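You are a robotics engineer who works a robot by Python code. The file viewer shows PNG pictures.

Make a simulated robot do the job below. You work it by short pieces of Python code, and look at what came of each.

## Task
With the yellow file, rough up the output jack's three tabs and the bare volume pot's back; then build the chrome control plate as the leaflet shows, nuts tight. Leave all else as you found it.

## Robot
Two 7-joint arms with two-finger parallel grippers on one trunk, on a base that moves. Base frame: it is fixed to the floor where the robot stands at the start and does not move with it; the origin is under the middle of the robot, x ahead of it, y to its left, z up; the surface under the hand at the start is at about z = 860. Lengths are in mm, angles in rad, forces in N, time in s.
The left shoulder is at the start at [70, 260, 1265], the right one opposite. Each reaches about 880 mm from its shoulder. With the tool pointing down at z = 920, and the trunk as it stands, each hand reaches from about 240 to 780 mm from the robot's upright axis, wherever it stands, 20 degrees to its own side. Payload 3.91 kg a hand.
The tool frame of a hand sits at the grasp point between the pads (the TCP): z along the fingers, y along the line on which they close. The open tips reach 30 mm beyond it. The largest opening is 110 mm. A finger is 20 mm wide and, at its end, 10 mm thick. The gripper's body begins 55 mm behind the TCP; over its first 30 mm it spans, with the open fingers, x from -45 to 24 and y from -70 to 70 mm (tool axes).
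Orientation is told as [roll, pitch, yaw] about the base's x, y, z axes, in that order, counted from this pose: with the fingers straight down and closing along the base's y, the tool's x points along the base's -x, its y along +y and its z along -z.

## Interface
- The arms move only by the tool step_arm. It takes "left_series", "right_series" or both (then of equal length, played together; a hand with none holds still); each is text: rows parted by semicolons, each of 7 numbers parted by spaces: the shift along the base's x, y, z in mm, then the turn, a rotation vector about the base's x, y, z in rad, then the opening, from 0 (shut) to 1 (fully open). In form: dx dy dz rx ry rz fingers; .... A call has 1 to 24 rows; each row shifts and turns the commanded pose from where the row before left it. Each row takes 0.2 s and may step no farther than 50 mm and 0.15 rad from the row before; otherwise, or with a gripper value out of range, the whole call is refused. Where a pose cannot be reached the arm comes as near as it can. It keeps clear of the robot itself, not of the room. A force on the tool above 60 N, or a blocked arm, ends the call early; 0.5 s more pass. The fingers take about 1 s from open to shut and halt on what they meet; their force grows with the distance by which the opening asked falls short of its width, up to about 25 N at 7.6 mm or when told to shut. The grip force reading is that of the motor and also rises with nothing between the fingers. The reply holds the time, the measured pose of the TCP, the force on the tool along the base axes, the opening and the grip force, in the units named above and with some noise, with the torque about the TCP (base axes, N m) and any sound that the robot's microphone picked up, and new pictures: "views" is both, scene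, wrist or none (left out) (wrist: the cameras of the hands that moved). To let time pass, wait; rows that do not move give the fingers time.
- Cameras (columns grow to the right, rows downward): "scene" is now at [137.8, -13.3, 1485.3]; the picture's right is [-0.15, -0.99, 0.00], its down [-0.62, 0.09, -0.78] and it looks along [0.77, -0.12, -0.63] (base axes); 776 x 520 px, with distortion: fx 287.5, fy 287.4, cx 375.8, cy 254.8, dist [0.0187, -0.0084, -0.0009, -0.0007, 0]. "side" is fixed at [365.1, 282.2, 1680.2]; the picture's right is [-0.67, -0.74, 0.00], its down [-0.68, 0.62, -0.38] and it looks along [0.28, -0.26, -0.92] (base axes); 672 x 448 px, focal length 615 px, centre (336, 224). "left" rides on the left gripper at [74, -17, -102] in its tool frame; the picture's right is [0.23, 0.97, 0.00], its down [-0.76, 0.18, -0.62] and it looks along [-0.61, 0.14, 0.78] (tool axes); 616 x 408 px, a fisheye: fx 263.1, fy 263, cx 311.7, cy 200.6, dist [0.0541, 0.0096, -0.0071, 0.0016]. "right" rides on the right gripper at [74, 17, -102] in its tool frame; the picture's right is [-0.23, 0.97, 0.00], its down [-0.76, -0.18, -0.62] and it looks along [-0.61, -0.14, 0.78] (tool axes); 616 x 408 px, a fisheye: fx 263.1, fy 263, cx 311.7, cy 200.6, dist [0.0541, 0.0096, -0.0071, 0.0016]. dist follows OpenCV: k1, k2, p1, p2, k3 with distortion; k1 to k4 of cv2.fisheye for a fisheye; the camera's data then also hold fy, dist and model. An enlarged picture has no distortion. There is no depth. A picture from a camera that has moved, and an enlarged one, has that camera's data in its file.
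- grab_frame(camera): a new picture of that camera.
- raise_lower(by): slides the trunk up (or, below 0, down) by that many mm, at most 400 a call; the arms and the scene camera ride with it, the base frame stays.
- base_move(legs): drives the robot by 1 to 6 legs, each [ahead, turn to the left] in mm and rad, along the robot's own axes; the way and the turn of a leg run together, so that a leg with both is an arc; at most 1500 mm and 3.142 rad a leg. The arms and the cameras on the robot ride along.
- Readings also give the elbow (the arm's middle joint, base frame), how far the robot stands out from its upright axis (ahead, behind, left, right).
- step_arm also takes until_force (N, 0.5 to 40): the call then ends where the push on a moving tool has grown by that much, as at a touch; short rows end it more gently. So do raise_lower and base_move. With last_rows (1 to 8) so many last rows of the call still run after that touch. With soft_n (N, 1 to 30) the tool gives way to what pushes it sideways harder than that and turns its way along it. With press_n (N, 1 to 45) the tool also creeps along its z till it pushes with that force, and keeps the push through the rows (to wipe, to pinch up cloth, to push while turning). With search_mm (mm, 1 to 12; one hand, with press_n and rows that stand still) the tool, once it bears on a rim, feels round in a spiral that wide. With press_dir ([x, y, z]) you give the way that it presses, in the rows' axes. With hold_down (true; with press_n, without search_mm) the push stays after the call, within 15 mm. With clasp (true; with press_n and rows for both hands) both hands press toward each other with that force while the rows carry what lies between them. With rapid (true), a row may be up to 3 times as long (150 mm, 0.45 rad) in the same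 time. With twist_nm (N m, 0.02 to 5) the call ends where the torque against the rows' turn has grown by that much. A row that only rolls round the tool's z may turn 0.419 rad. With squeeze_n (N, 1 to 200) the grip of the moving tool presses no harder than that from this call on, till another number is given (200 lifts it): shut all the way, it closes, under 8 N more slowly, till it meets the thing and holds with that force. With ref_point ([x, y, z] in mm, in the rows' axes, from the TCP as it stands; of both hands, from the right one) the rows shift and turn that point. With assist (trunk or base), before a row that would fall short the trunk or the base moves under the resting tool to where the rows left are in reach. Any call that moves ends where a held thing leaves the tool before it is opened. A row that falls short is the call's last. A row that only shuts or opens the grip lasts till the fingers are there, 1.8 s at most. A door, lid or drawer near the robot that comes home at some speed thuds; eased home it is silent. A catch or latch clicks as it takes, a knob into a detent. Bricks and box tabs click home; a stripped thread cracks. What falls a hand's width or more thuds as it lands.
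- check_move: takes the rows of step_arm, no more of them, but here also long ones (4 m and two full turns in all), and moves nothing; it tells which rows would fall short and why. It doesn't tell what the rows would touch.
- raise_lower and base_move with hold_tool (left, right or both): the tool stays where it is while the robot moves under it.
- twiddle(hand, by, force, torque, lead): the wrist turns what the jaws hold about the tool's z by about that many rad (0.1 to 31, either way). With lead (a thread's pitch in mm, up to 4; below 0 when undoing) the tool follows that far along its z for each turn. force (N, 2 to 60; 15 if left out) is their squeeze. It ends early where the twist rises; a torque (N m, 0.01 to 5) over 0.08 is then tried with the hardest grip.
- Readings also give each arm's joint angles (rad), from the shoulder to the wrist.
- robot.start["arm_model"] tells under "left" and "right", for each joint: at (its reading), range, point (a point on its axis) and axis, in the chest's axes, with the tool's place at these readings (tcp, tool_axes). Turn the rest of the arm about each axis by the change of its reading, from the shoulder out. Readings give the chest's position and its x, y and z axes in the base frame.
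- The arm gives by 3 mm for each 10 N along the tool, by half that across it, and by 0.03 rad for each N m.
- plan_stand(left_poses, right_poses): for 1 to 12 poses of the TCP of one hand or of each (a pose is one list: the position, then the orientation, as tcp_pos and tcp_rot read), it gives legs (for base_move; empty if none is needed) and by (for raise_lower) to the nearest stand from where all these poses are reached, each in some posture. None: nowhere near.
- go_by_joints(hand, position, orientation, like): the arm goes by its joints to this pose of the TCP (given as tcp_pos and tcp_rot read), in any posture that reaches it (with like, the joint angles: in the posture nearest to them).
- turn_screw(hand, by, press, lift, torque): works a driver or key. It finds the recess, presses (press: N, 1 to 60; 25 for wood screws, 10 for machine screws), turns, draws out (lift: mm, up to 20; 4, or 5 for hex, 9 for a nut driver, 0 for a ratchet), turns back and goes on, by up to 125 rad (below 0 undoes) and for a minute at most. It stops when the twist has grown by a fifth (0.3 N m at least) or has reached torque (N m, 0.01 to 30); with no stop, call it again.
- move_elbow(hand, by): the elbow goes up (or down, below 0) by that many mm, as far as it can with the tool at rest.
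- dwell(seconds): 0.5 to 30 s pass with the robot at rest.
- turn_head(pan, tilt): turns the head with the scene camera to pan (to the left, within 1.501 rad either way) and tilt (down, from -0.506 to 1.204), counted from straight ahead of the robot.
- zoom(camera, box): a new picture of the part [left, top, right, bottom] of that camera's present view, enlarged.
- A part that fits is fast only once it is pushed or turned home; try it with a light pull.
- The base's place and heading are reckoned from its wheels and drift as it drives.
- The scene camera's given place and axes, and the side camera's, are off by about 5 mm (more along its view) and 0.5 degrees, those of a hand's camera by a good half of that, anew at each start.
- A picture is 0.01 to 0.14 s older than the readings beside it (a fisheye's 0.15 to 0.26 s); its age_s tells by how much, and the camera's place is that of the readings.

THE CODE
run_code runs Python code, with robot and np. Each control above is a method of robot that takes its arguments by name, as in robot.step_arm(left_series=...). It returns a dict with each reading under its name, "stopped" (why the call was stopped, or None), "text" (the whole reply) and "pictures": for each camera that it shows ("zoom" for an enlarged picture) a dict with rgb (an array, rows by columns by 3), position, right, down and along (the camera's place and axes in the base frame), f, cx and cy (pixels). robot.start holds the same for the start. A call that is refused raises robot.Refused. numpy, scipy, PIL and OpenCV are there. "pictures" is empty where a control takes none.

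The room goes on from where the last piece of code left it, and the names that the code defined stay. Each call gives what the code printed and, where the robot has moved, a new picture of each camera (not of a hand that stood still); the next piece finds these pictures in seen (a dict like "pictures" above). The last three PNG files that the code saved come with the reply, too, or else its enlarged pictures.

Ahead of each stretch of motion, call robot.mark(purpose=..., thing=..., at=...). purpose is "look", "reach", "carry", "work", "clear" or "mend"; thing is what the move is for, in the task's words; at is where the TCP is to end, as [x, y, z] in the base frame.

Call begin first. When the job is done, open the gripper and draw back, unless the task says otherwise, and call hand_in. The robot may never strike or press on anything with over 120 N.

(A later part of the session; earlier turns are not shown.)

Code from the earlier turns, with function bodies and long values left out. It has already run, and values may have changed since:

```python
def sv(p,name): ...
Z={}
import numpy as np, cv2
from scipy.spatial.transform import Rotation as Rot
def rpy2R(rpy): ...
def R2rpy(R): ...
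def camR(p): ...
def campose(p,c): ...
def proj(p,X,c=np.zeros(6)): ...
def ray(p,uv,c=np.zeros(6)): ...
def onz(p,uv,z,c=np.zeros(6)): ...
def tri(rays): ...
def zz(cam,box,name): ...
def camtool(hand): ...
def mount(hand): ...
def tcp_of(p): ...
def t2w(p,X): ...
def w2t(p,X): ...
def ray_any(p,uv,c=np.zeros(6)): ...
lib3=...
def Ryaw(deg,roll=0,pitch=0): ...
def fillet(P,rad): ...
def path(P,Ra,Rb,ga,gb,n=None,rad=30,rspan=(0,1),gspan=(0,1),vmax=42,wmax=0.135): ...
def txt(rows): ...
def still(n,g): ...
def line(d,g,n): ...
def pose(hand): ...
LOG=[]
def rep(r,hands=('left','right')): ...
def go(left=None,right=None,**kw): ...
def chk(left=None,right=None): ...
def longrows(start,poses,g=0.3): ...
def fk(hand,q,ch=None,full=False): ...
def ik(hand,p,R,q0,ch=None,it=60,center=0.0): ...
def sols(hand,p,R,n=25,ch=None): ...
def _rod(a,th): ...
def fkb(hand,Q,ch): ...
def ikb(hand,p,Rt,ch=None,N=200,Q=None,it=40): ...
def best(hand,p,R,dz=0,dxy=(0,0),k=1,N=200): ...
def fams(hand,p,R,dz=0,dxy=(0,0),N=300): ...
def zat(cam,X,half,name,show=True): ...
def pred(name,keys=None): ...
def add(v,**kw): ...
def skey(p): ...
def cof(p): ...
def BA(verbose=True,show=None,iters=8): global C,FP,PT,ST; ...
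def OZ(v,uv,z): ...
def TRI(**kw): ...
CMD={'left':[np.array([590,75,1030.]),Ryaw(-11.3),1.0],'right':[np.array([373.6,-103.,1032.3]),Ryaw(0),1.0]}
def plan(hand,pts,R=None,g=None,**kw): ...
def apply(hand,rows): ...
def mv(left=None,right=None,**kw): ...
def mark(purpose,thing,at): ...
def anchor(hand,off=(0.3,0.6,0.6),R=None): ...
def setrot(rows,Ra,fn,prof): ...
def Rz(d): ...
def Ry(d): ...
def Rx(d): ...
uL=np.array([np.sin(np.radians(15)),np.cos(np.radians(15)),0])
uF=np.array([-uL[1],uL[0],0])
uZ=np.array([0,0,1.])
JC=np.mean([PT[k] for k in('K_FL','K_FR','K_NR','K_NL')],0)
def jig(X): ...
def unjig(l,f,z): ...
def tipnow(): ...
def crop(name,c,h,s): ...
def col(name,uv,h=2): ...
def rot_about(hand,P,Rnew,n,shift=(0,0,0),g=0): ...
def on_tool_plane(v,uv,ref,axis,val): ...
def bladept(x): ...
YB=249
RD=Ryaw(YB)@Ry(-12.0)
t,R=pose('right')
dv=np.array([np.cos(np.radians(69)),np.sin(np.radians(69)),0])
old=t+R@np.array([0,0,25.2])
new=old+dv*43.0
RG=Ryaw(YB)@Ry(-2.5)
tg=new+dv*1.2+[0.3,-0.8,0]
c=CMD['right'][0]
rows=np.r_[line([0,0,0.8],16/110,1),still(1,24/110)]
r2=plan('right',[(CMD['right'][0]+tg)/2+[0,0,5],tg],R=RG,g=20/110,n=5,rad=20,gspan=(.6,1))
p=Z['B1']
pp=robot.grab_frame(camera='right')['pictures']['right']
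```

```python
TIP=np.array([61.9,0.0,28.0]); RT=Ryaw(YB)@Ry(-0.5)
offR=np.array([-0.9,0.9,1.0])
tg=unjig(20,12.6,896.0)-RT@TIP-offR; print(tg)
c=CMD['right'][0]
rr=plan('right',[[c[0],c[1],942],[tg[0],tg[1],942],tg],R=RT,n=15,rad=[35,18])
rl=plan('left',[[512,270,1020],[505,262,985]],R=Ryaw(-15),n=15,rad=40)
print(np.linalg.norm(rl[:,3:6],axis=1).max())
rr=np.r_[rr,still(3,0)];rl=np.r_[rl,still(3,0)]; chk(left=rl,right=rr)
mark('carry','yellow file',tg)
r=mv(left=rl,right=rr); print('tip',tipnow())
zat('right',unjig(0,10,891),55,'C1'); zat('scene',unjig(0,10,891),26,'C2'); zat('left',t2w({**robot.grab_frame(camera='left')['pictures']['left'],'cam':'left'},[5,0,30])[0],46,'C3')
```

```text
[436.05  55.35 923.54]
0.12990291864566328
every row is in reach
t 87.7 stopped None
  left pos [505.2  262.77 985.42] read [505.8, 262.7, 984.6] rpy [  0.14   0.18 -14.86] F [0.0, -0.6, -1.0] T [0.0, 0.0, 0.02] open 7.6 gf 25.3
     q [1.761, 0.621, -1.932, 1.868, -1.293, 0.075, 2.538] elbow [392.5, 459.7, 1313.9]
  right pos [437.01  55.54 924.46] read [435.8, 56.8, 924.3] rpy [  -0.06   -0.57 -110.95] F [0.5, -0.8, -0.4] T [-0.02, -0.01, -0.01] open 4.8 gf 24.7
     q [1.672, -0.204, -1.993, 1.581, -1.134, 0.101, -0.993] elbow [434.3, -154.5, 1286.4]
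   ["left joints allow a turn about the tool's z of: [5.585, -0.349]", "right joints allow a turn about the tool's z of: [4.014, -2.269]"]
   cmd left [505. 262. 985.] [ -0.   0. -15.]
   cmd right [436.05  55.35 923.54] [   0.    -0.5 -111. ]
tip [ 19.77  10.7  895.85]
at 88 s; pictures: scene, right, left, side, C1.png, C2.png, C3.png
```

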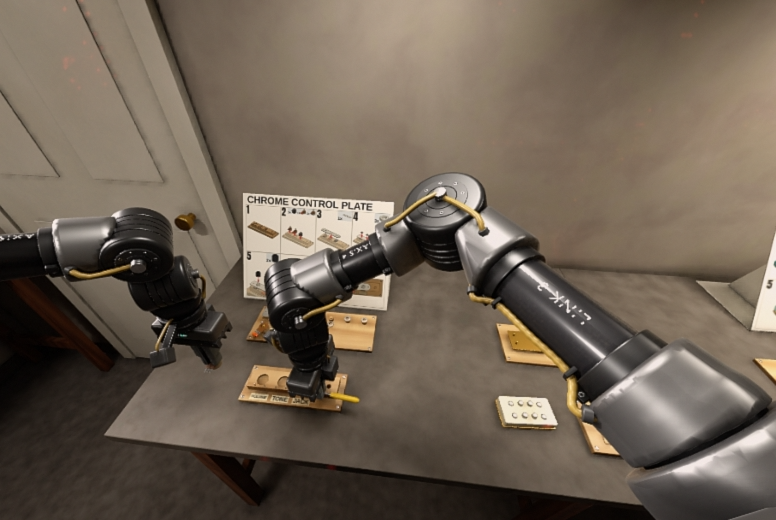

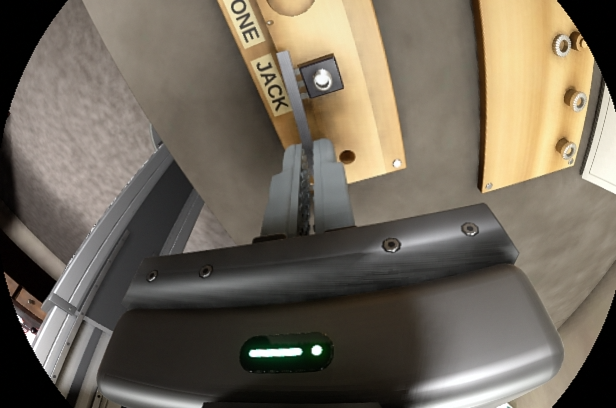

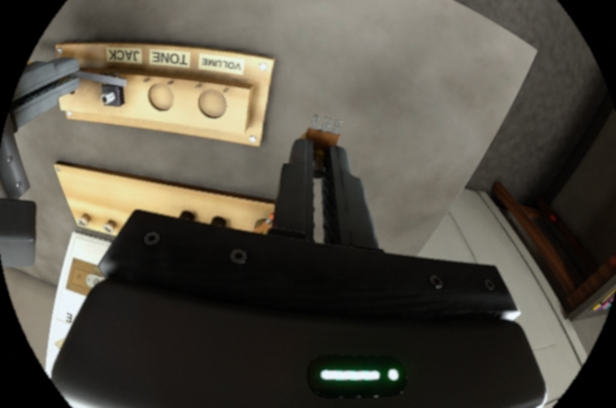

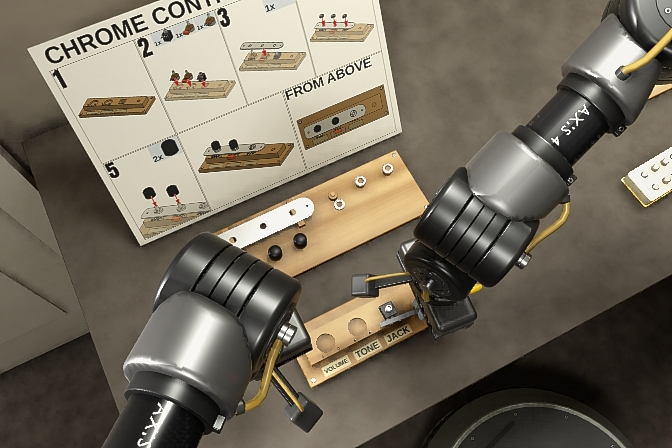

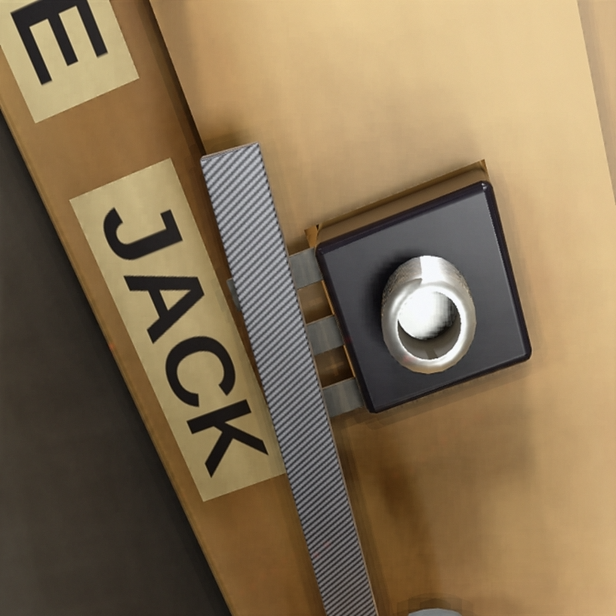

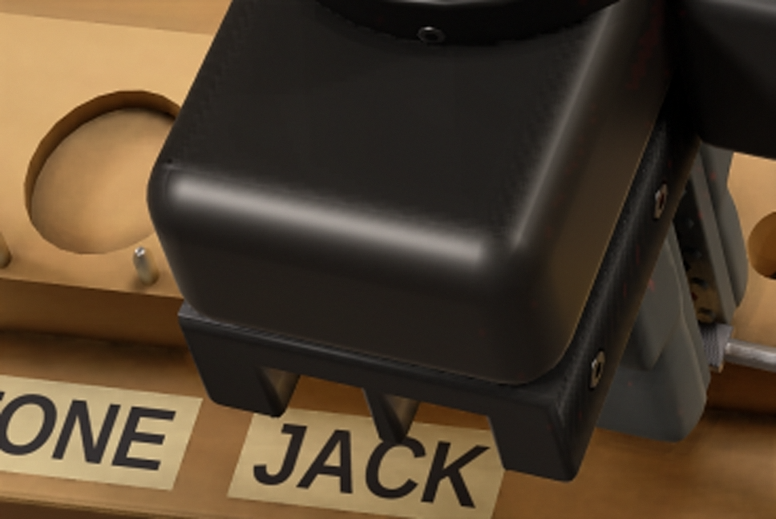

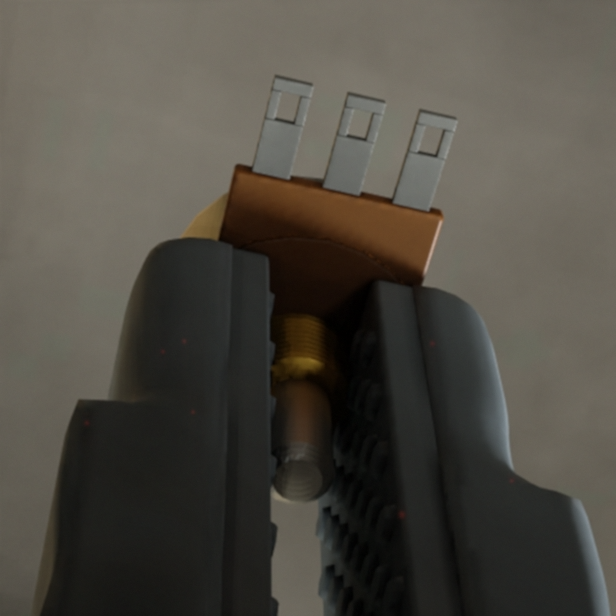

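```python
mark('work',"output jack's three tabs",CMD['right'][0]+[-1,0,-5])
r=mv(right=np.r_[line(uF*1.3+[0,0,-2],0,1),line([0,0,-6],0,6)],until_force=1.5); print('tip',tipnow())
bl=dv
rows=np.r_[still(1,0),line(bl*10,0,2)]
for k in range(3): rows=np.r_[rows,line(-bl*19,0,3),line(bl*19,0,3)]
rows=np.r_[rows,still(3,0)]
r=mv(right=rows,press_n=2.5); print('tip',tipnow())
zat('right',unjig(0,10,891),55,'D1'); zat('left',unjig(-10,10,891),40,'D2'); zat('side',unjig(0,10,891),35,'D3')
```

```text
t 89.5 stopped stopped in row 6 (right hand): the force on the tool changed by as much as was asked; the commanded pose now lies on the row's line, as far along as the tool got
  right pos [435.26  55.37 919.26] read [435.4, 56.1, 918.8] rpy [  -0.18   -0.54 -110.84] F [-0.8, 0.7, 1.6] T [0.02, -0.01, 0.02] open 4.8 gf 25.3
     q [1.663, -0.204, -2.0, 1.576, -1.129, 0.094, -0.997] elbow [434.7, -152.4, 1286.9]
   ["right joints allow a turn about the tool's z of: [4.014, -2.269]", "stopped in row 6 (right hand): the force on the tool changed by as much as was asked; the commanded pose now lies on the row's line, as far along as the tool got"]
   cmd right [434.79  55.69 915.54] [   0.    -0.5 -111. ]
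tip [ 19.19  12.53 890.68]
t 94.8 stopped None
  right pos [439.59  65.34 916.58] read [437.9, 65.2, 914.7] rpy [  -0.06   -0.51 -110.84] F [-0.7, -0.2, 0.7] T [0.01, 0.01, -0.02] open 4.8 gf 24.8
     q [1.649, -0.229, -2.0, 1.527, -1.134, 0.103, -1.018] elbow [431.0, -145.6, 1280.7]
   ["right joints allow a turn about the tool's z of: [4.014, -2.269]"]
   cmd right [438.37  65.02 915.54] [   0.    -0.5 -111. ]
tip [ 29.94  10.87 888.03]
at 95 s; pictures: scene, right, side, D1.png, D2.png, D3.png
```

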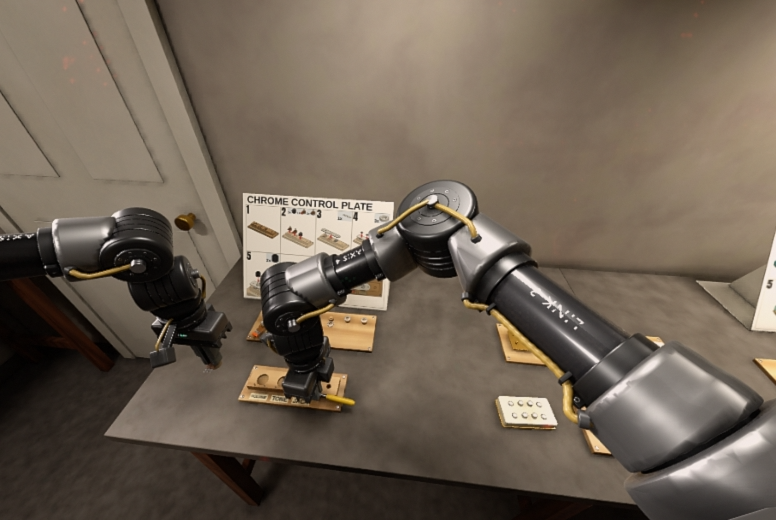

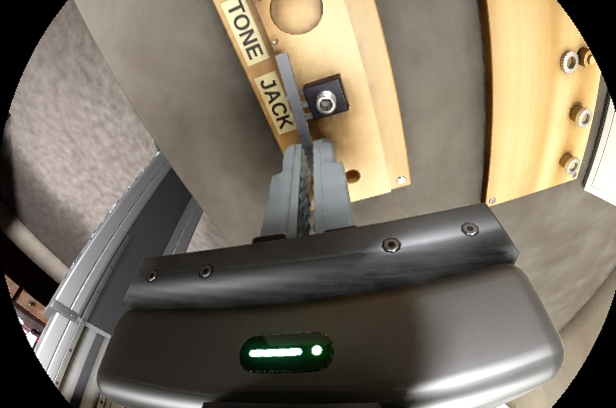

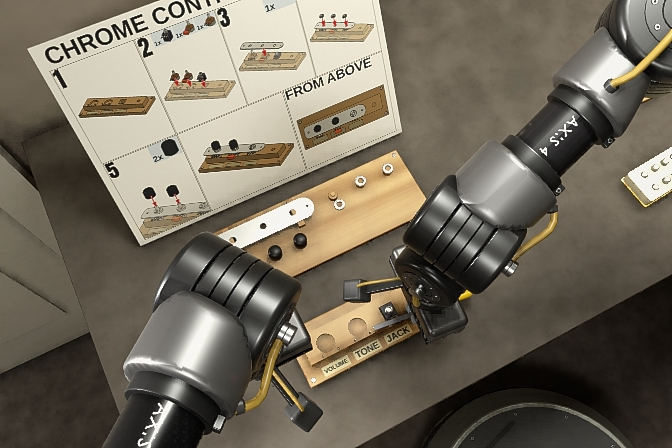

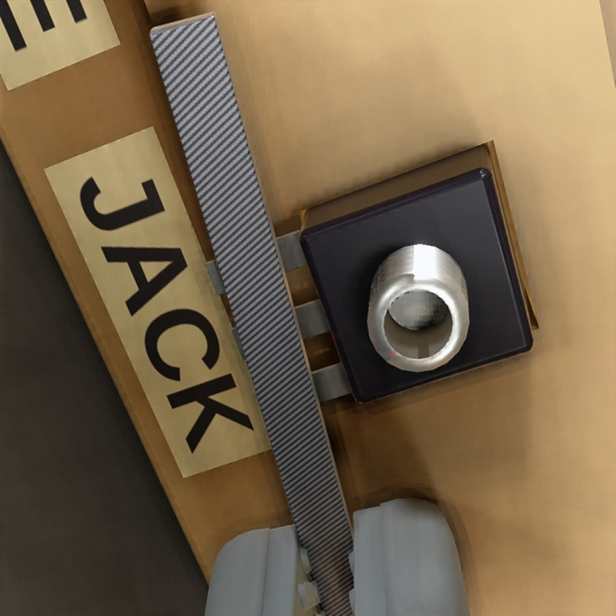

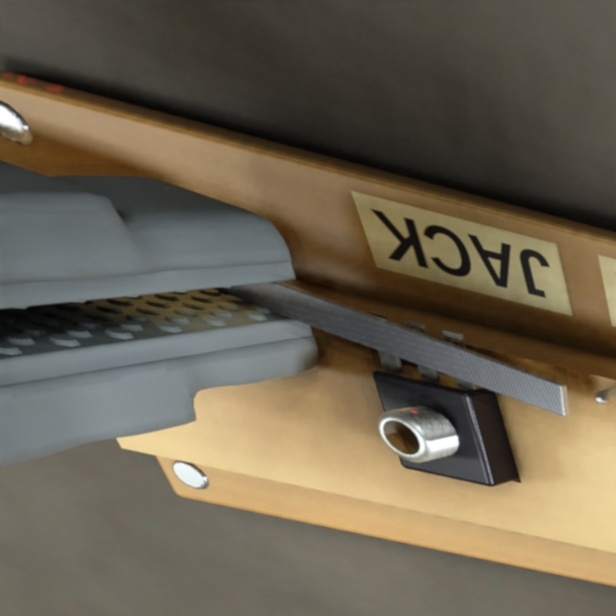

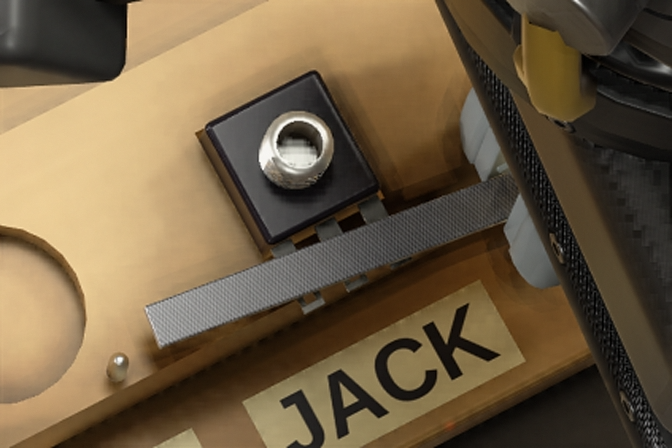

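```python
print(r['text'])
a=TRI(D1=(214,15),D2=(565,413),D3=(145,307)); b=TRI(D1=(151,32),D2=(567,386),D3=(158,347)); print(jig(a),jig(b),w2t(Z['D1'],np.array([a,b])))
for n,u,v in [('FL',(489,167),(201,124)),('FR',(533,349),(316,70)),('NR',(357,403),(380,190)),('NL',(299,229),(267,244))]: print(n,jig(TRI(D1=u,D3=v)))
a=TRI(C1=(260,144),C2=(0,0)) if 0 else None
print('tip px before/after in full frame',proj(Z['B3'],np.array([OZ('B3',(243.5,73),862.2)]),cof(Z['B3'])))
def nrm(v,uv): p=Z[v]; return np.array([(uv[0]-p['cx'])/p['f'],(uv[1]-p['cy'])/p['f']])
for v,l,rr_ in [('B3',(219,79),(268,66)),('C1',(201,157),(260,144)),('D1',(151,32),(214,15))]:
    print(v,nrm(v,l)*1000,nrm(v,rr_)*1000,np.linalg.norm(nrm(v,l)-nrm(v,rr_))*1000, on_tool_plane(v,np.add(l,rr_)/2,v,1,0.0))
```

```text
clock: 94.8
left_tcp_pos: [505.7, 262.4, 984.7]
left_tcp_rot: [0.004, 0.003, -0.259]
left_force: [0.4, -0.1, -0.7]
left_mean force: [-0.02, 0.01, -0.08]
left_ft_torque: [-0.02, 0.01, 0.0]
left_opening: 7.6
left_gripper_force: 25.2
left_joint angles: [1.761, 0.621, -1.932, 1.868, -1.293, 0.075, 2.538]
left_elbow: [392.5, 459.7, 1313.9]
right_tcp_pos: [437.9, 65.2, 914.7]
right_tcp_rot: [-0.001, -0.011, -1.935]
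right_force: [-0.7, -0.2, 0.7]
right_mean force: [-0.97, -0.29, 2.22]
right_ft_torque: [0.01, 0.01, -0.02]
right_opening: 4.8
right_gripper_force: 24.8
right_joint angles: [1.649, -0.229, -2.0, 1.527, -1.134, 0.103, -1.018]
right_elbow: [431.0, -145.6, 1280.7]
right joints allow a turn about the tool's z of: [4.014, -2.269]
trunk travel left (down, up): [-774.0, 166.0]
robot x, y, heading: [1.2, 0.5, -0.002]
stands out: [554.0, 284.0, 532.0, 328.0]
chest position: [1.0, 1.1, 1263.8]
chest axes: [[1.0, 0.0001, -0.0001], [-0.0001, 1.0, -0.0002], [0.0001, 0.0002, 1.0]]
head pan, tilt: [-0.152, 0.675]
[ 29.     8.91 894.75] [ 29.8   14.36 893.78] [[61.1   2.04 21.28]
 [61.35 -3.46 22.26]]
FL [  8.6  -11.03 887.58]
FR [ -9.29 -10.64 888.67]
NR [ -8.93   8.39 888.52]
NL [  8.99   8.12 888.03]
tip px before/after in full frame [[243.5  73. ]]
B3 [-147.47 -618.22] [ -97.87 -631.38] 51.31089820095778 [61.93  0.   26.23]
C1 [-146.81 -619.5 ] [ -97.23 -630.42] 50.76910072938896 [61.88  0.   26.86]
D1 [-152.17 -606.11] [-102.73 -619.45] 51.21123246295858 [61.58  0.   19.5 ]
at 95 s; pictures: none, as the robot has not moved
```

```python
lib3=lib3.replace("'gf',r[h+'_gripper_force'])","'gf',r[h+'_gripper_force'],'meanF',r.get(h+'_mean force'))"); L_=LOG; exec(lib3); LOG=L_
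t,R=pose('right'); CMD['right'][0]=t.copy()
TIP=np.array([61.5,-0.3,23.5]); RT=Ryaw(255)@Ry(-4.6)
tg=unjig(17,13.6,892.3)-RT@TIP; print(tg-t)
rows=np.r_[line([0,0,2.5],0,1),still(0,0).reshape(0,7)]
apply('right',rows); r2=plan('right',[tg],R=RT,n=4); apply('right',rows*np.array([-1]*6+[1]))
r=mv(right=np.r_[rows,r2,still(2,0)]); print('tip',tipnow())
zat('right',unjig(0,10,891),55,'E1'); zat('left',unjig(-10,10,891),40,'E2'); zat('side',unjig(0,10,891),35,'E3')
```

```text
[  0.82 -11.64   4.07]
t 96.3 stopped None
  right pos [438.97  52.41 919.83] read [437.8, 52.9, 919.7] rpy [   0.09   -4.81 -105.29] F [-0.3, 0.0, 0.4] T [-0.03, -0.02, -0.01] open 4.8 gf 24.9 meanF [-0.57, -0.14, -0.4]
     q [1.677, -0.255, -2.028, 1.508, -1.171, 0.168, -1.115] elbow [428.4, -137.3, 1286.7]
   ["right joints allow a turn about the tool's z of: [4.189, -2.094]"]
   cmd right [440.41  53.7  920.66] [   0.    -4.6 -105. ]
tip [ 15.28  14.32 891.26]
at 96 s; pictures: scene, right, side, E1.png, E2.png, E3.png
```

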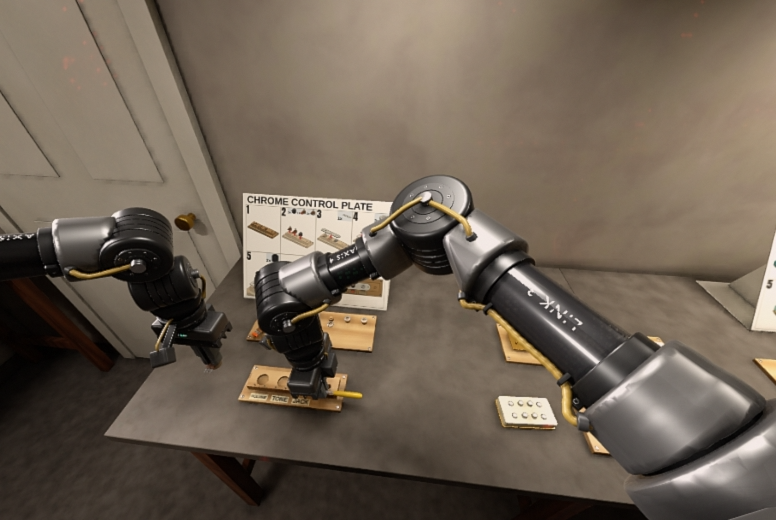

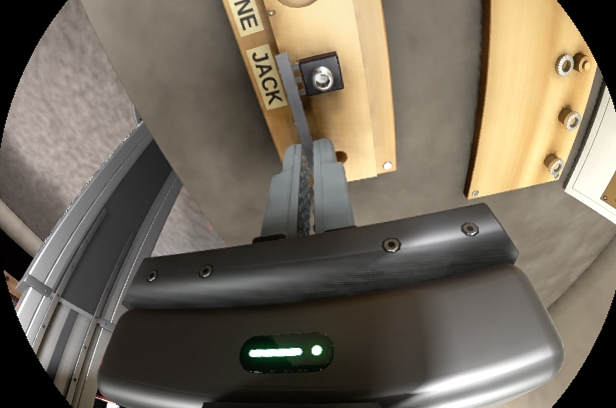

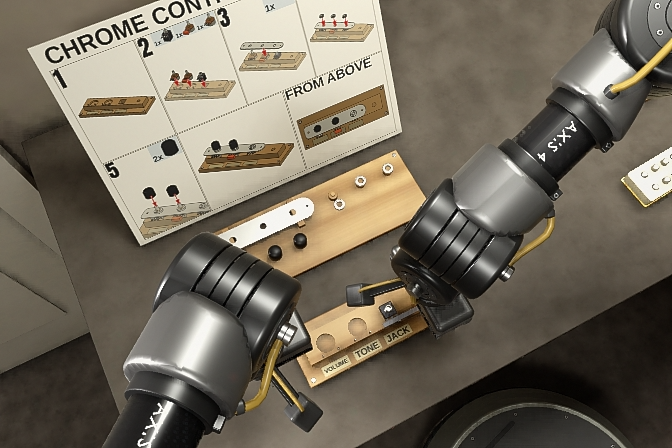

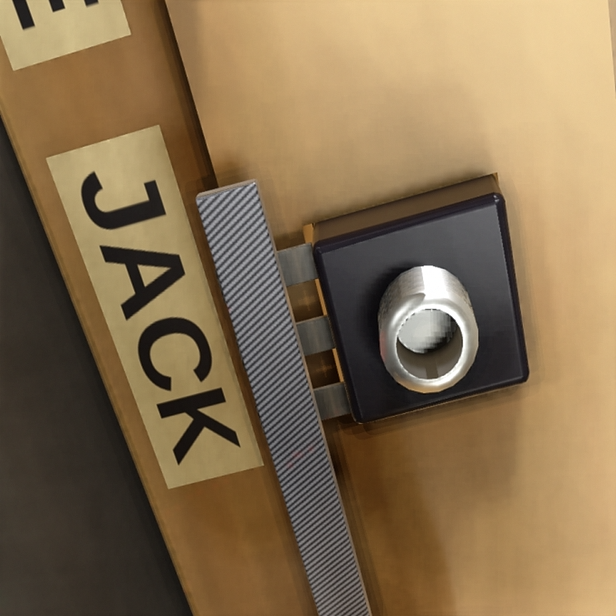

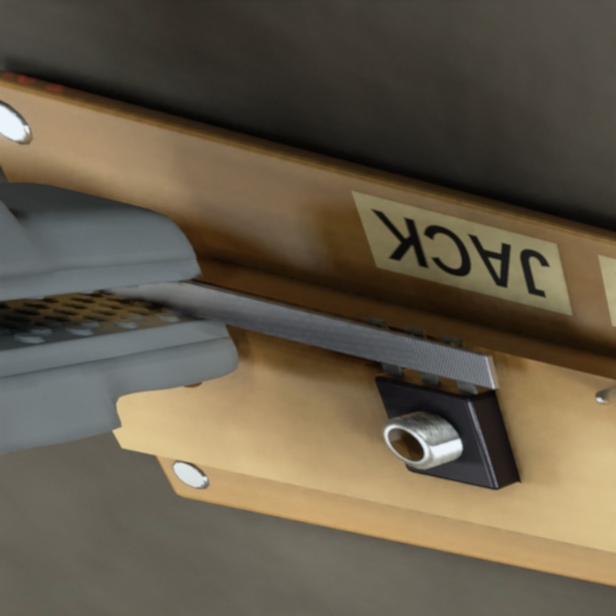

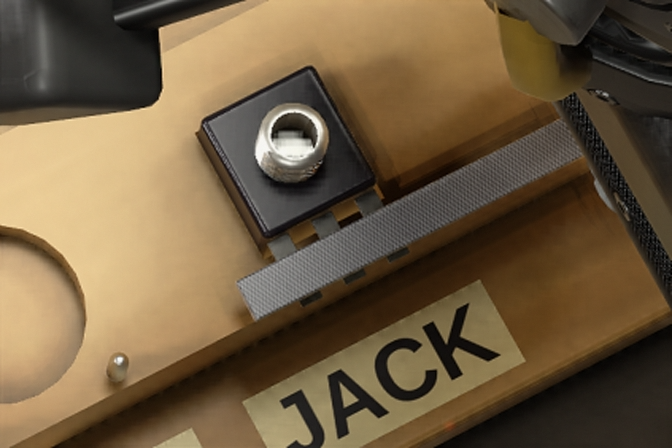

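```python
rows=np.r_[line(-uF*0.8+[0,0,-1],0,1),still(2,0)]
for k in range(3): rows=np.r_[rows,line(uL*15.5,0,3),line(-uL*15.5,0,3)]
rows=np.r_[rows,still(3,0)]
r=mv(right=rows,press_n=4.5); print('tip',tipnow())
zat('right',unjig(0,10,891),55,'F1'); zat('left',unjig(-10,10,891),40,'F2'); zat('side',unjig(0,10,891),35,'F3')
```

```text
t 101.3 stopped None
  right pos [439.89  53.69 915.81] read [440.5, 55.1, 916.8] rpy [   0.09   -4.65 -105.32] F [0.1, 1.2, 2.6] T [0.12, -0.03, 0.04] open 4.8 gf 25.2 meanF [-0.47, 0.78, 2.15]
     q [1.667, -0.253, -2.028, 1.501, -1.169, 0.157, -1.122] elbow [429.7, -139.9, 1285.6]
   ["right joints allow a turn about the tool's z of: [4.189, -2.094]"]
   cmd right [441.18  53.49 919.66] [   0.    -4.6 -105. ]
tip [ 16.83  13.73 887.4 ]
at 101 s; pictures: scene, right, side, F1.png, F2.png, F3.png
```

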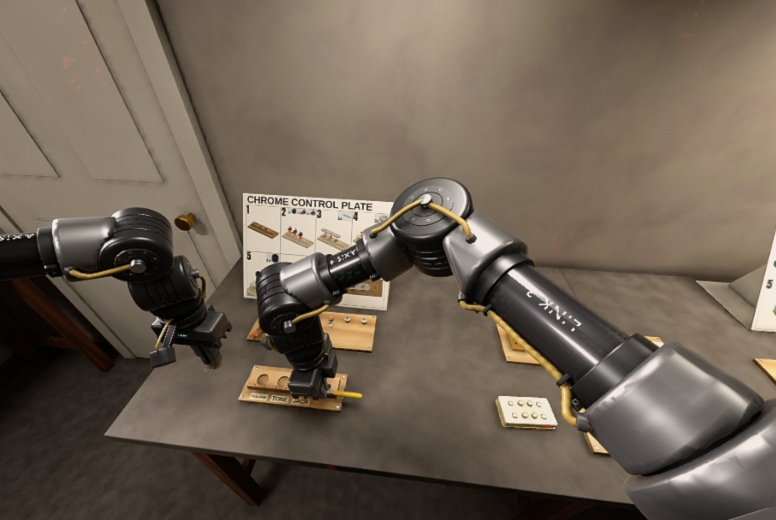

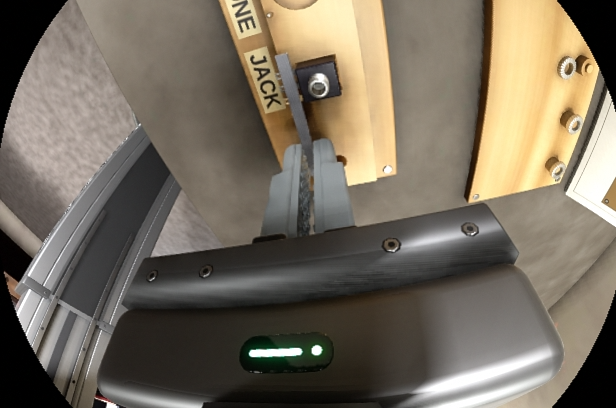

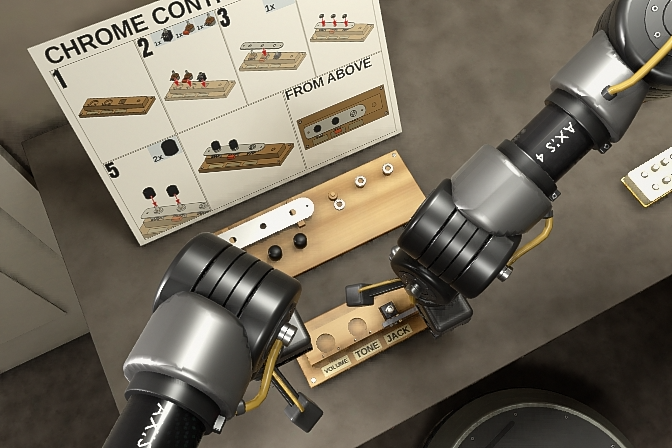

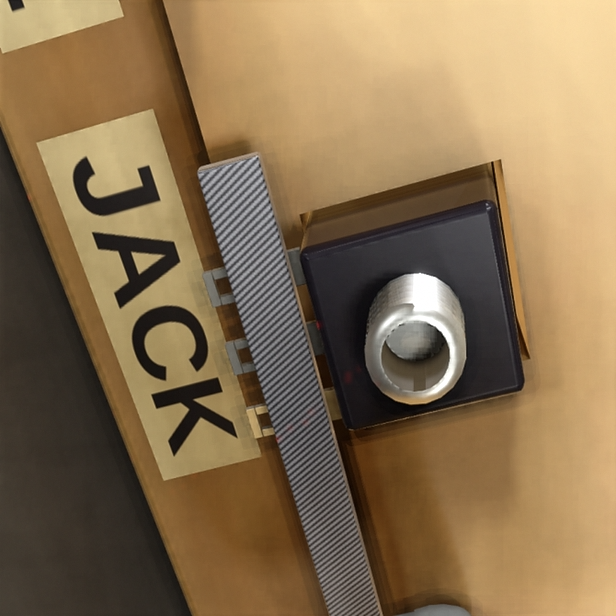

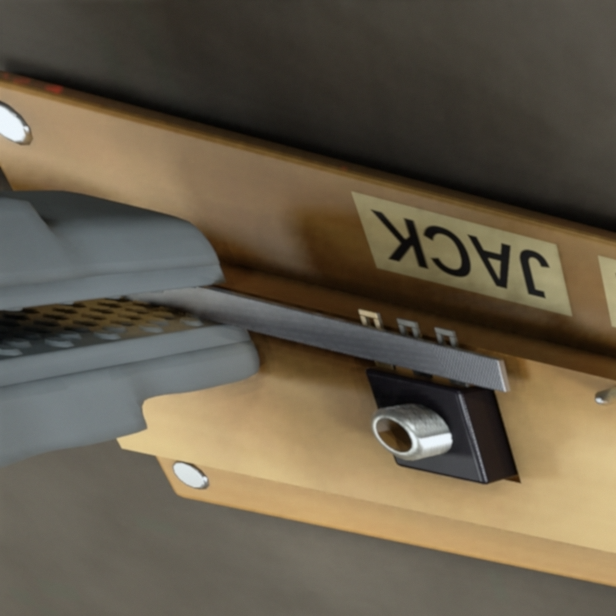

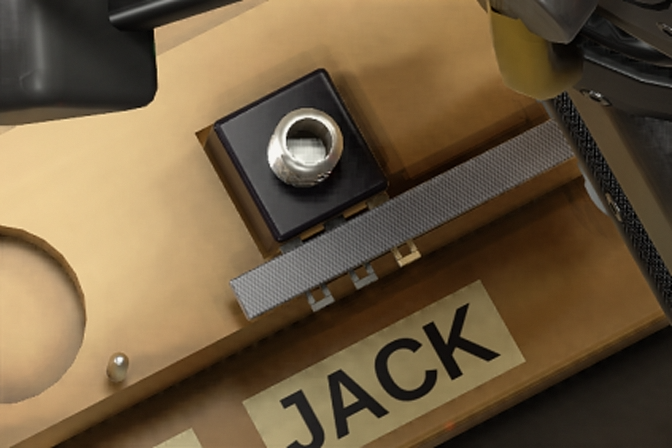

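```python
for v,l,rr_ in [('D1',(151,32),(214,15)),('E1',(197,198),(257,182)),('F1',(198,171),(259,156))]:
    print(v,nrm(v,l)*1000,nrm(v,rr_)*1000)
a=TRI(F1=(259,156),F2=(507,391),F3=(230,282)); b=TRI(F1=(198,171),F2=(503,362),F3=(249,321)); print(jig(a),jig(b),w2t(Z['F1'],np.array([a,b])))
a=TRI(E1=(257,182),E2=(496,388),E3=(237,282)); b=TRI(E1=(197,198),E2=(491,358),E3=(256,321)); print(jig(a),jig(b),w2t(Z['E1'],np.array([a,b])))
for n,u,w,v in [('L',(207,291),(446,329),(322,306)),('M',(230,360),(408,320),(365,283)),('R',(251,423),(370,311),(409,261))]: print(n,jig(TRI(F1=u,F2=w,F3=v)))
print('jack top',jig(TRI(F1=(415,352),F2=(391,433),F3=(309,134))),jig(TRI(E1=(428,341),E2=(404,443),E3=(295,131))))
```

```text
D1 [-152.17 -606.11] [-102.73 -619.45]
E1 [-151.88 -605.55] [-100.83 -619.16]
F1 [-153.54 -602.92] [-102.41 -615.49]
[ 17.08  10.68 893.39] [ 17.24  16.28 892.71] [[61.29  2.76 17.52]
 [61.46 -2.84 18.17]]
[ 15.96  11.22 894.69] [ 16.09  16.9  894.15] [[61.91  2.8  20.03]
 [62.05 -2.87 20.55]]
L [  7.03  19.08 891.26]
M [  0.28  18.97 891.25]
R [ -6.53  18.91 891.03]
jack top [  0.26   0.24 904.05] [  0.95  -1.5  903.09]
at 101 s; pictures: none, as the robot has not moved
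```

```python
zat('scene',unjig(-80,14,888),36,'G1'); zat('side',unjig(-100,14,888),50,'G2'); zat('left',unjig(-80,14,888),40,'G3')
```

```text
at 101 s; pictures: G1.png, G2.png, G3.png
```

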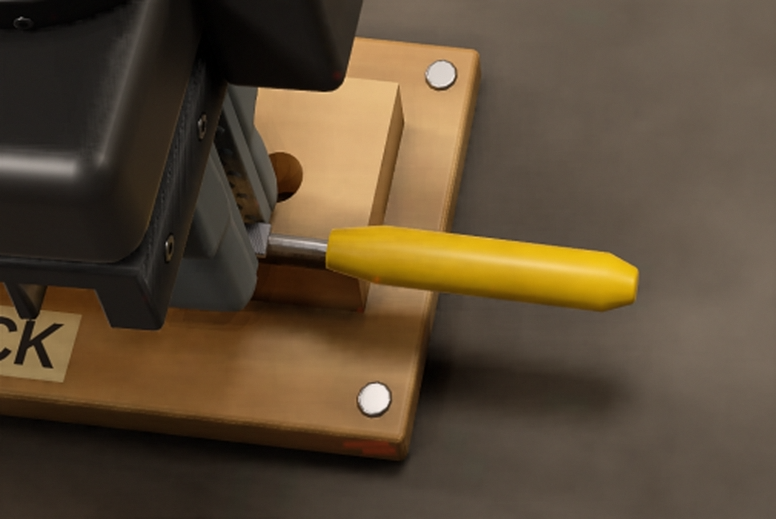

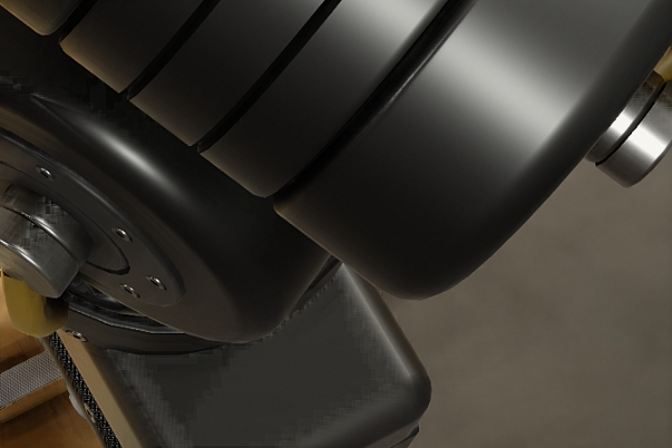

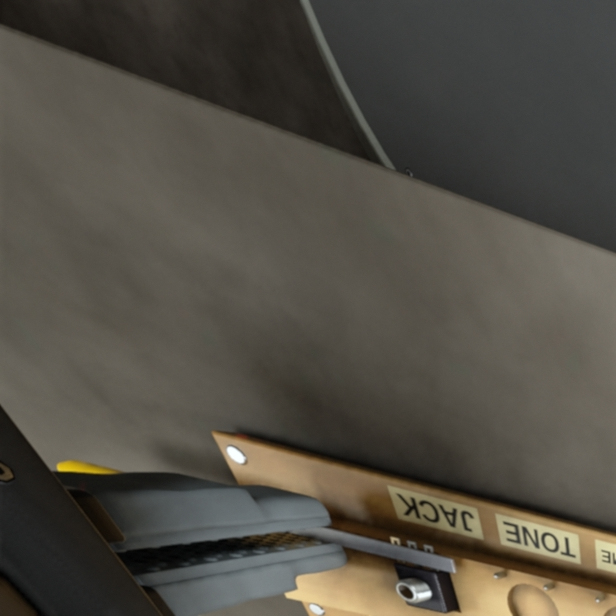

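```python
for n,uv in [('heel top',(268,235)),('tang',(300,250)),('handle front',(329,250)),('handle mid',(500,266)),('handle end',(637,283))]:
    a=on_tool_plane('G1',uv,'F1',1,0.0); print(n,a,jig(t2w(Z['F1'],a)[0]))
```

```text
heel top [-11.55   0.    24.69] [-56.08  13.84 892.13]
tang [-17.05   0.    29.76] [-61.97  13.86 887.53]
handle front [-23.03   0.    28.81] [-67.85  13.9  888.97]
handle mid [-56.86   0.    29.73] [-101.64   14.09  890.79]
handle end [-83.44   0.    32.15] [-128.33   14.23  890.53]
at 101 s; pictures: none, as the robot has not moved
```

```python
t,R=pose('right'); CMD['right'][0]=t.copy()
TIP=np.array([61.5,0,20.3]); RT=Ryaw(255)@Ry(-9.2)
r1=rot_about('right',unjig(8,13.7,890.7),RT,3,shift=uL*9+uF*0.5+[0,0,1.0])
bl=uL*np.cos(np.radians(3))-uZ*np.sin(np.radians(3))
rows=r1
for k in range(3): rows=np.r_[rows,line(-bl*14,0,3),line(bl*14,0,3)]
rows=np.r_[rows,still(3,0)]
r=mv(right=rows,press_n=2.0); print('tip',tipnow())
zat('right',unjig(0,10,891),55,'H1'); zat('left',unjig(-10,10,891),40,'H2'); zat('side',unjig(0,10,891),35,'H3')
```

```text
t 106.3 stopped None
  right pos [442.83  63.41 916.66] read [442.2, 63.1, 916.8] rpy [   0.1    -9.04 -105.26] F [0.0, -0.7, 3.7] T [-0.02, 0.02, -0.03] open 4.8 gf 25.7 meanF [-0.66, -1.19, 3.49]
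     q [1.667, -0.34, -2.058, 1.372, -1.227, 0.251, -1.171] elbow [416.5, -107.4, 1283.5]
   ["right joints allow a turn about the tool's z of: [4.189, -1.92]"]
   cmd right [442.3   64.62 920.78] [   0.    -9.2 -105. ]
tip [ 25.14  13.17 886.95]
at 106 s; pictures: scene, right, side, H1.png, H2.png, H3.png
```

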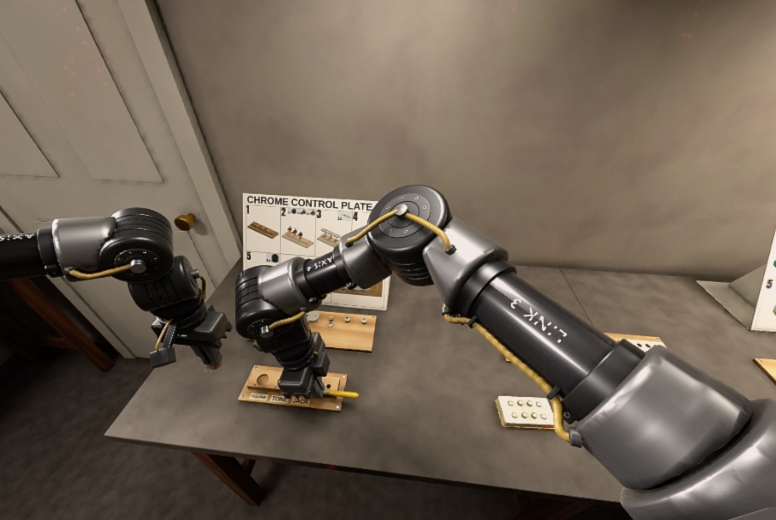

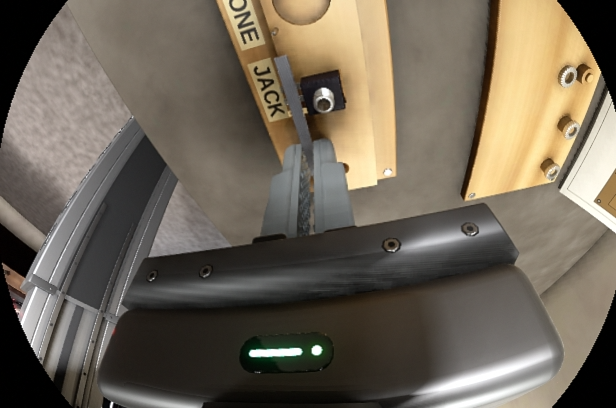

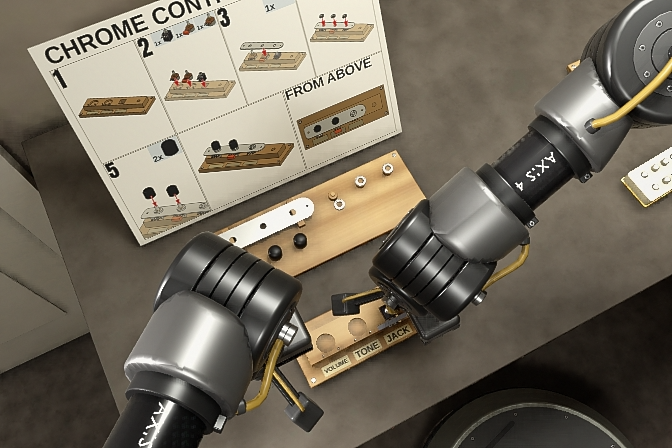

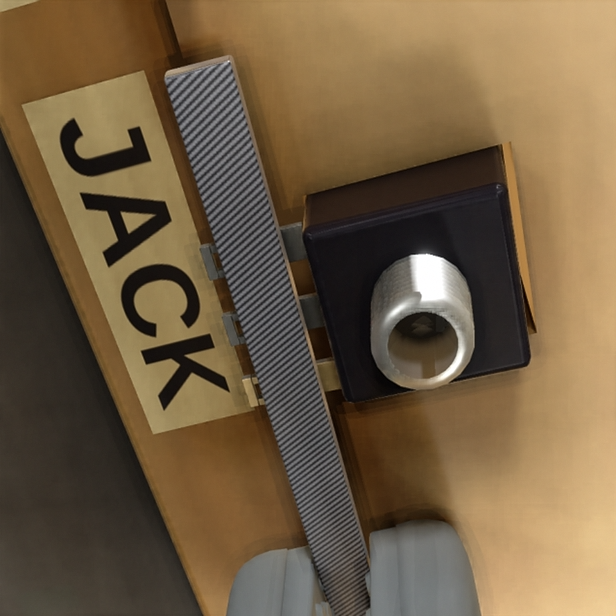

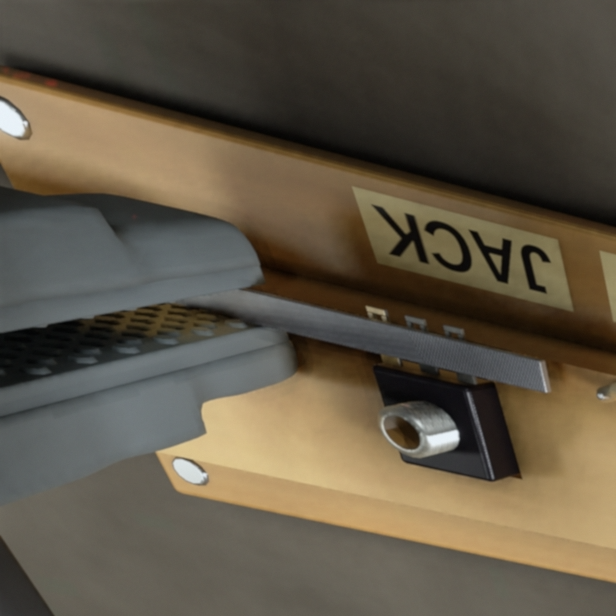

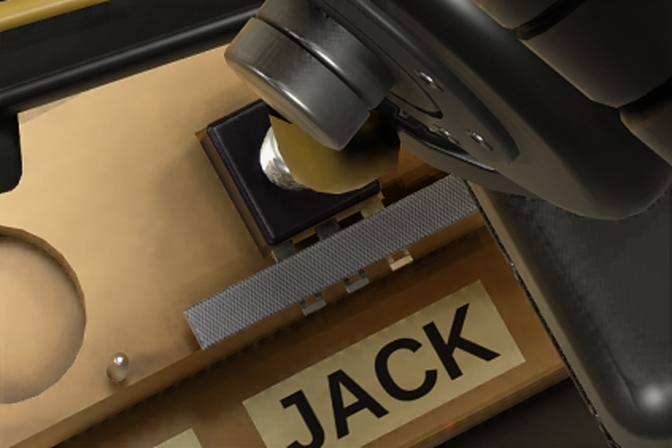

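```python
a=TRI(H1=(231,59),H2=(549,393),H3=(183,311)); b=TRI(H1=(165,76),H2=(545,362),H3=(202,350)); print(jig(a),jig(b),w2t(Z['H1'],np.array([a,b])))
zat('scene',unjig(-80,14,888),36,'I1')
for n,u,w,v in [('L',(204,263),(454,327),(316,312)),('M',(226,331),(415,318),(359,288)),('R',(245,393),(375,308),(403,265))]: print(n,jig(TRI(H1=u,H2=w,H3=v)))
```

```text
[ 24.48  11.09 892.05] [ 24.5   16.84 891.15] [[60.06  2.1  15.37]
 [60.2  -3.65 16.25]]
L [  7.88  18.96 889.79]
M [  1.06  18.87 890.01]
R [ -5.81  18.92 890.11]
at 106 s; pictures: I1.png
```

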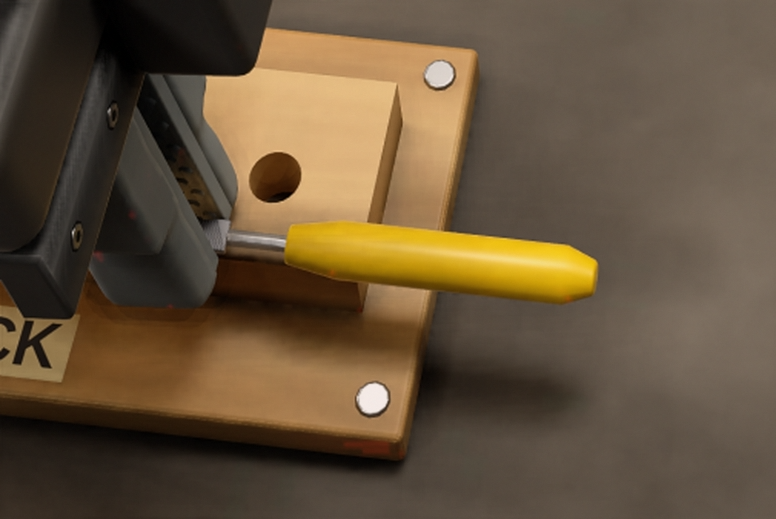

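```python
for n,uv in [('heel top',(225,234)),('handle mid',(450,259)),('handle end',(597,276))]:
    a=on_tool_plane('I1',uv,'H1',1,0.0); print(n,a,jig(t2w(Z['H1'],a)[0]))
heel=on_tool_plane('I1',(225,234),'H1',1,0.0)
piv=np.degrees(np.arctan2(heel[2]-15.8,60.1-heel[0])); print('pivot',piv)
def bladept(x): return np.array([x,0,15.8+2.35+(60.1-x)*np.tan(np.radians(piv))])
th=np.radians(37); dd=uL*np.cos(th)-uF*np.sin(th); nn=uL*np.sin(th)+uF*np.cos(th)
def diag(a,s,z): v=JC+dd*a+nn*s; v[2]=z; return v
def undiag(X): d=np.array(X)-JC; return np.array([d@dd,d@nn,X[2]])
RT=Ryaw(255-37)@Ry(-(piv-5.0))
t,R=pose('right'); CMD['right'][0]=t.copy()
tg=diag(-10.8,16.6,894.0)-RT@bladept(40); print(tg,tg-t)
c=t
rows=plan('right',[c+[0,0,8]+uF*3,tg+[0,0,5],tg],R=RT,n=8,rad=4,rspan=(.2,.9))
tt,RR=t.copy(),CMD['right'][1].copy()
for w in rows:
    tt=tt+w[:3];RR=Rot.from_rotvec(w[3:6]).as_matrix()@RR; print(jig(tt+RR@bladept(60)),jig(tt+RR@bladept(35)),undiag(tt+RR@bladept(35)),round(np.linalg.norm(w[3:6]),3))
chk(right=rows)
```

```text
heel top [-10.7    0.    28.86] [-47.51  13.49 889.84]
handle mid [-54.78   0.    35.24] [-92.05  13.68 890.46]
handle end [-83.2    0.    39.62] [-120.8   13.8  890.6]
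pivot 10.45168010674969
[415.76  74.43 919.56] [-27.07  11.01   2.9 ]
[ 23.91  14.32 891.37] [ -1.5   14.32 890.82] [ -9.81  10.53 890.82] 0.0
[ 24.01  14.3  895.38] [ -1.39  15.09 894.74] [-10.19  11.21 894.74] 0.031
[ 24.4   13.39 897.87] [ -0.78  16.8  896.98] [-10.73  12.95 896.98] 0.104
[ 24.12  12.29 898.61] [ -0.38  18.97 897.38] [-11.72  14.92 897.38] 0.132
[ 22.68  10.94 899.42] [ -0.62  20.97 897.81] [-13.12  16.38 897.81] 0.141
[ 20.43   9.89 900.09] [ -1.38  22.8  898.15] [-14.82  17.37 898.15] 0.128
[ 18.     8.11 898.07] [ -2.45  23.05 895.89] [-15.83  16.94 895.89] 0.097
[ 17.55   7.56 895.77] [ -2.68  22.81 893.56] [-15.87  16.6  893.56] 0.015
every row is in reach
at 106 s; pictures: scene, side
```

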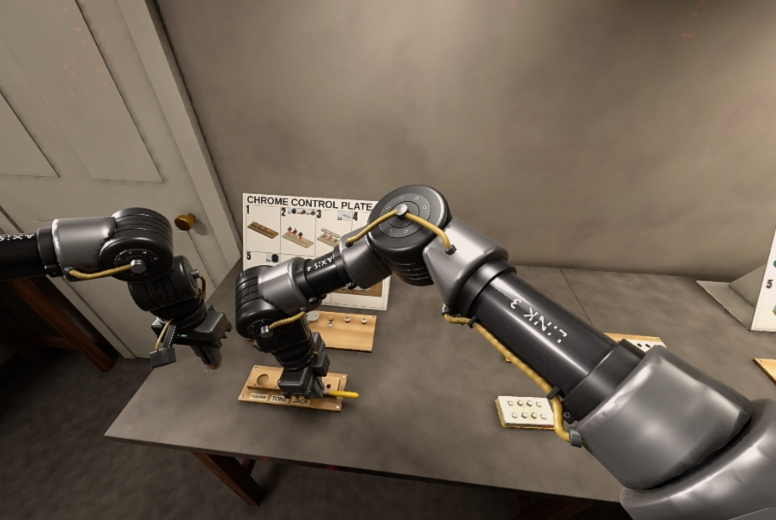

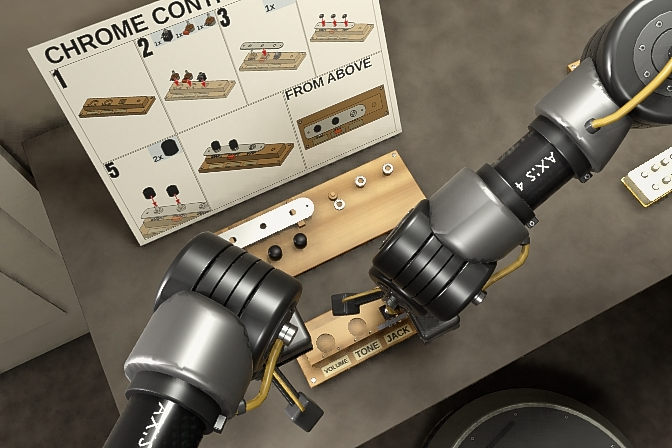

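```python
mark('work',"output jack's three tabs",tg-[0,0,4])
r=mv(right=np.r_[rows,still(3,0)]); t,R=pose('right'); print(undiag(t+R@bladept(40)))
zat('right',unjig(0,14,891),50,'J1'); zat('left',unjig(-5,15,891),40,'J2'); zat('side',unjig(0,14,891),35,'J3')
```

```text
t 108.6 stopped None
  right pos [415.46  75.31 919.14] read [415.6, 73.9, 918.5] rpy [   0.17   -5.59 -141.81] F [1.3, 0.2, -0.5] T [-0.04, 0.0, 0.0] open 4.8 gf 24.8 meanF [0.03, 0.33, 0.1]
     q [1.627, -0.279, -1.957, 1.484, -1.223, 0.175, -0.475] elbow [425.8, -129.0, 1270.9]
   ["right joints allow a turn about the tool's z of: [3.491, -2.618]"]
   cmd right [415.76  74.43 919.56] [   0.     -5.45 -142.  ]
[-10.56  17.55 893.49]
at 109 s; pictures: scene, right, side, J1.png, J2.png, J3.png
```

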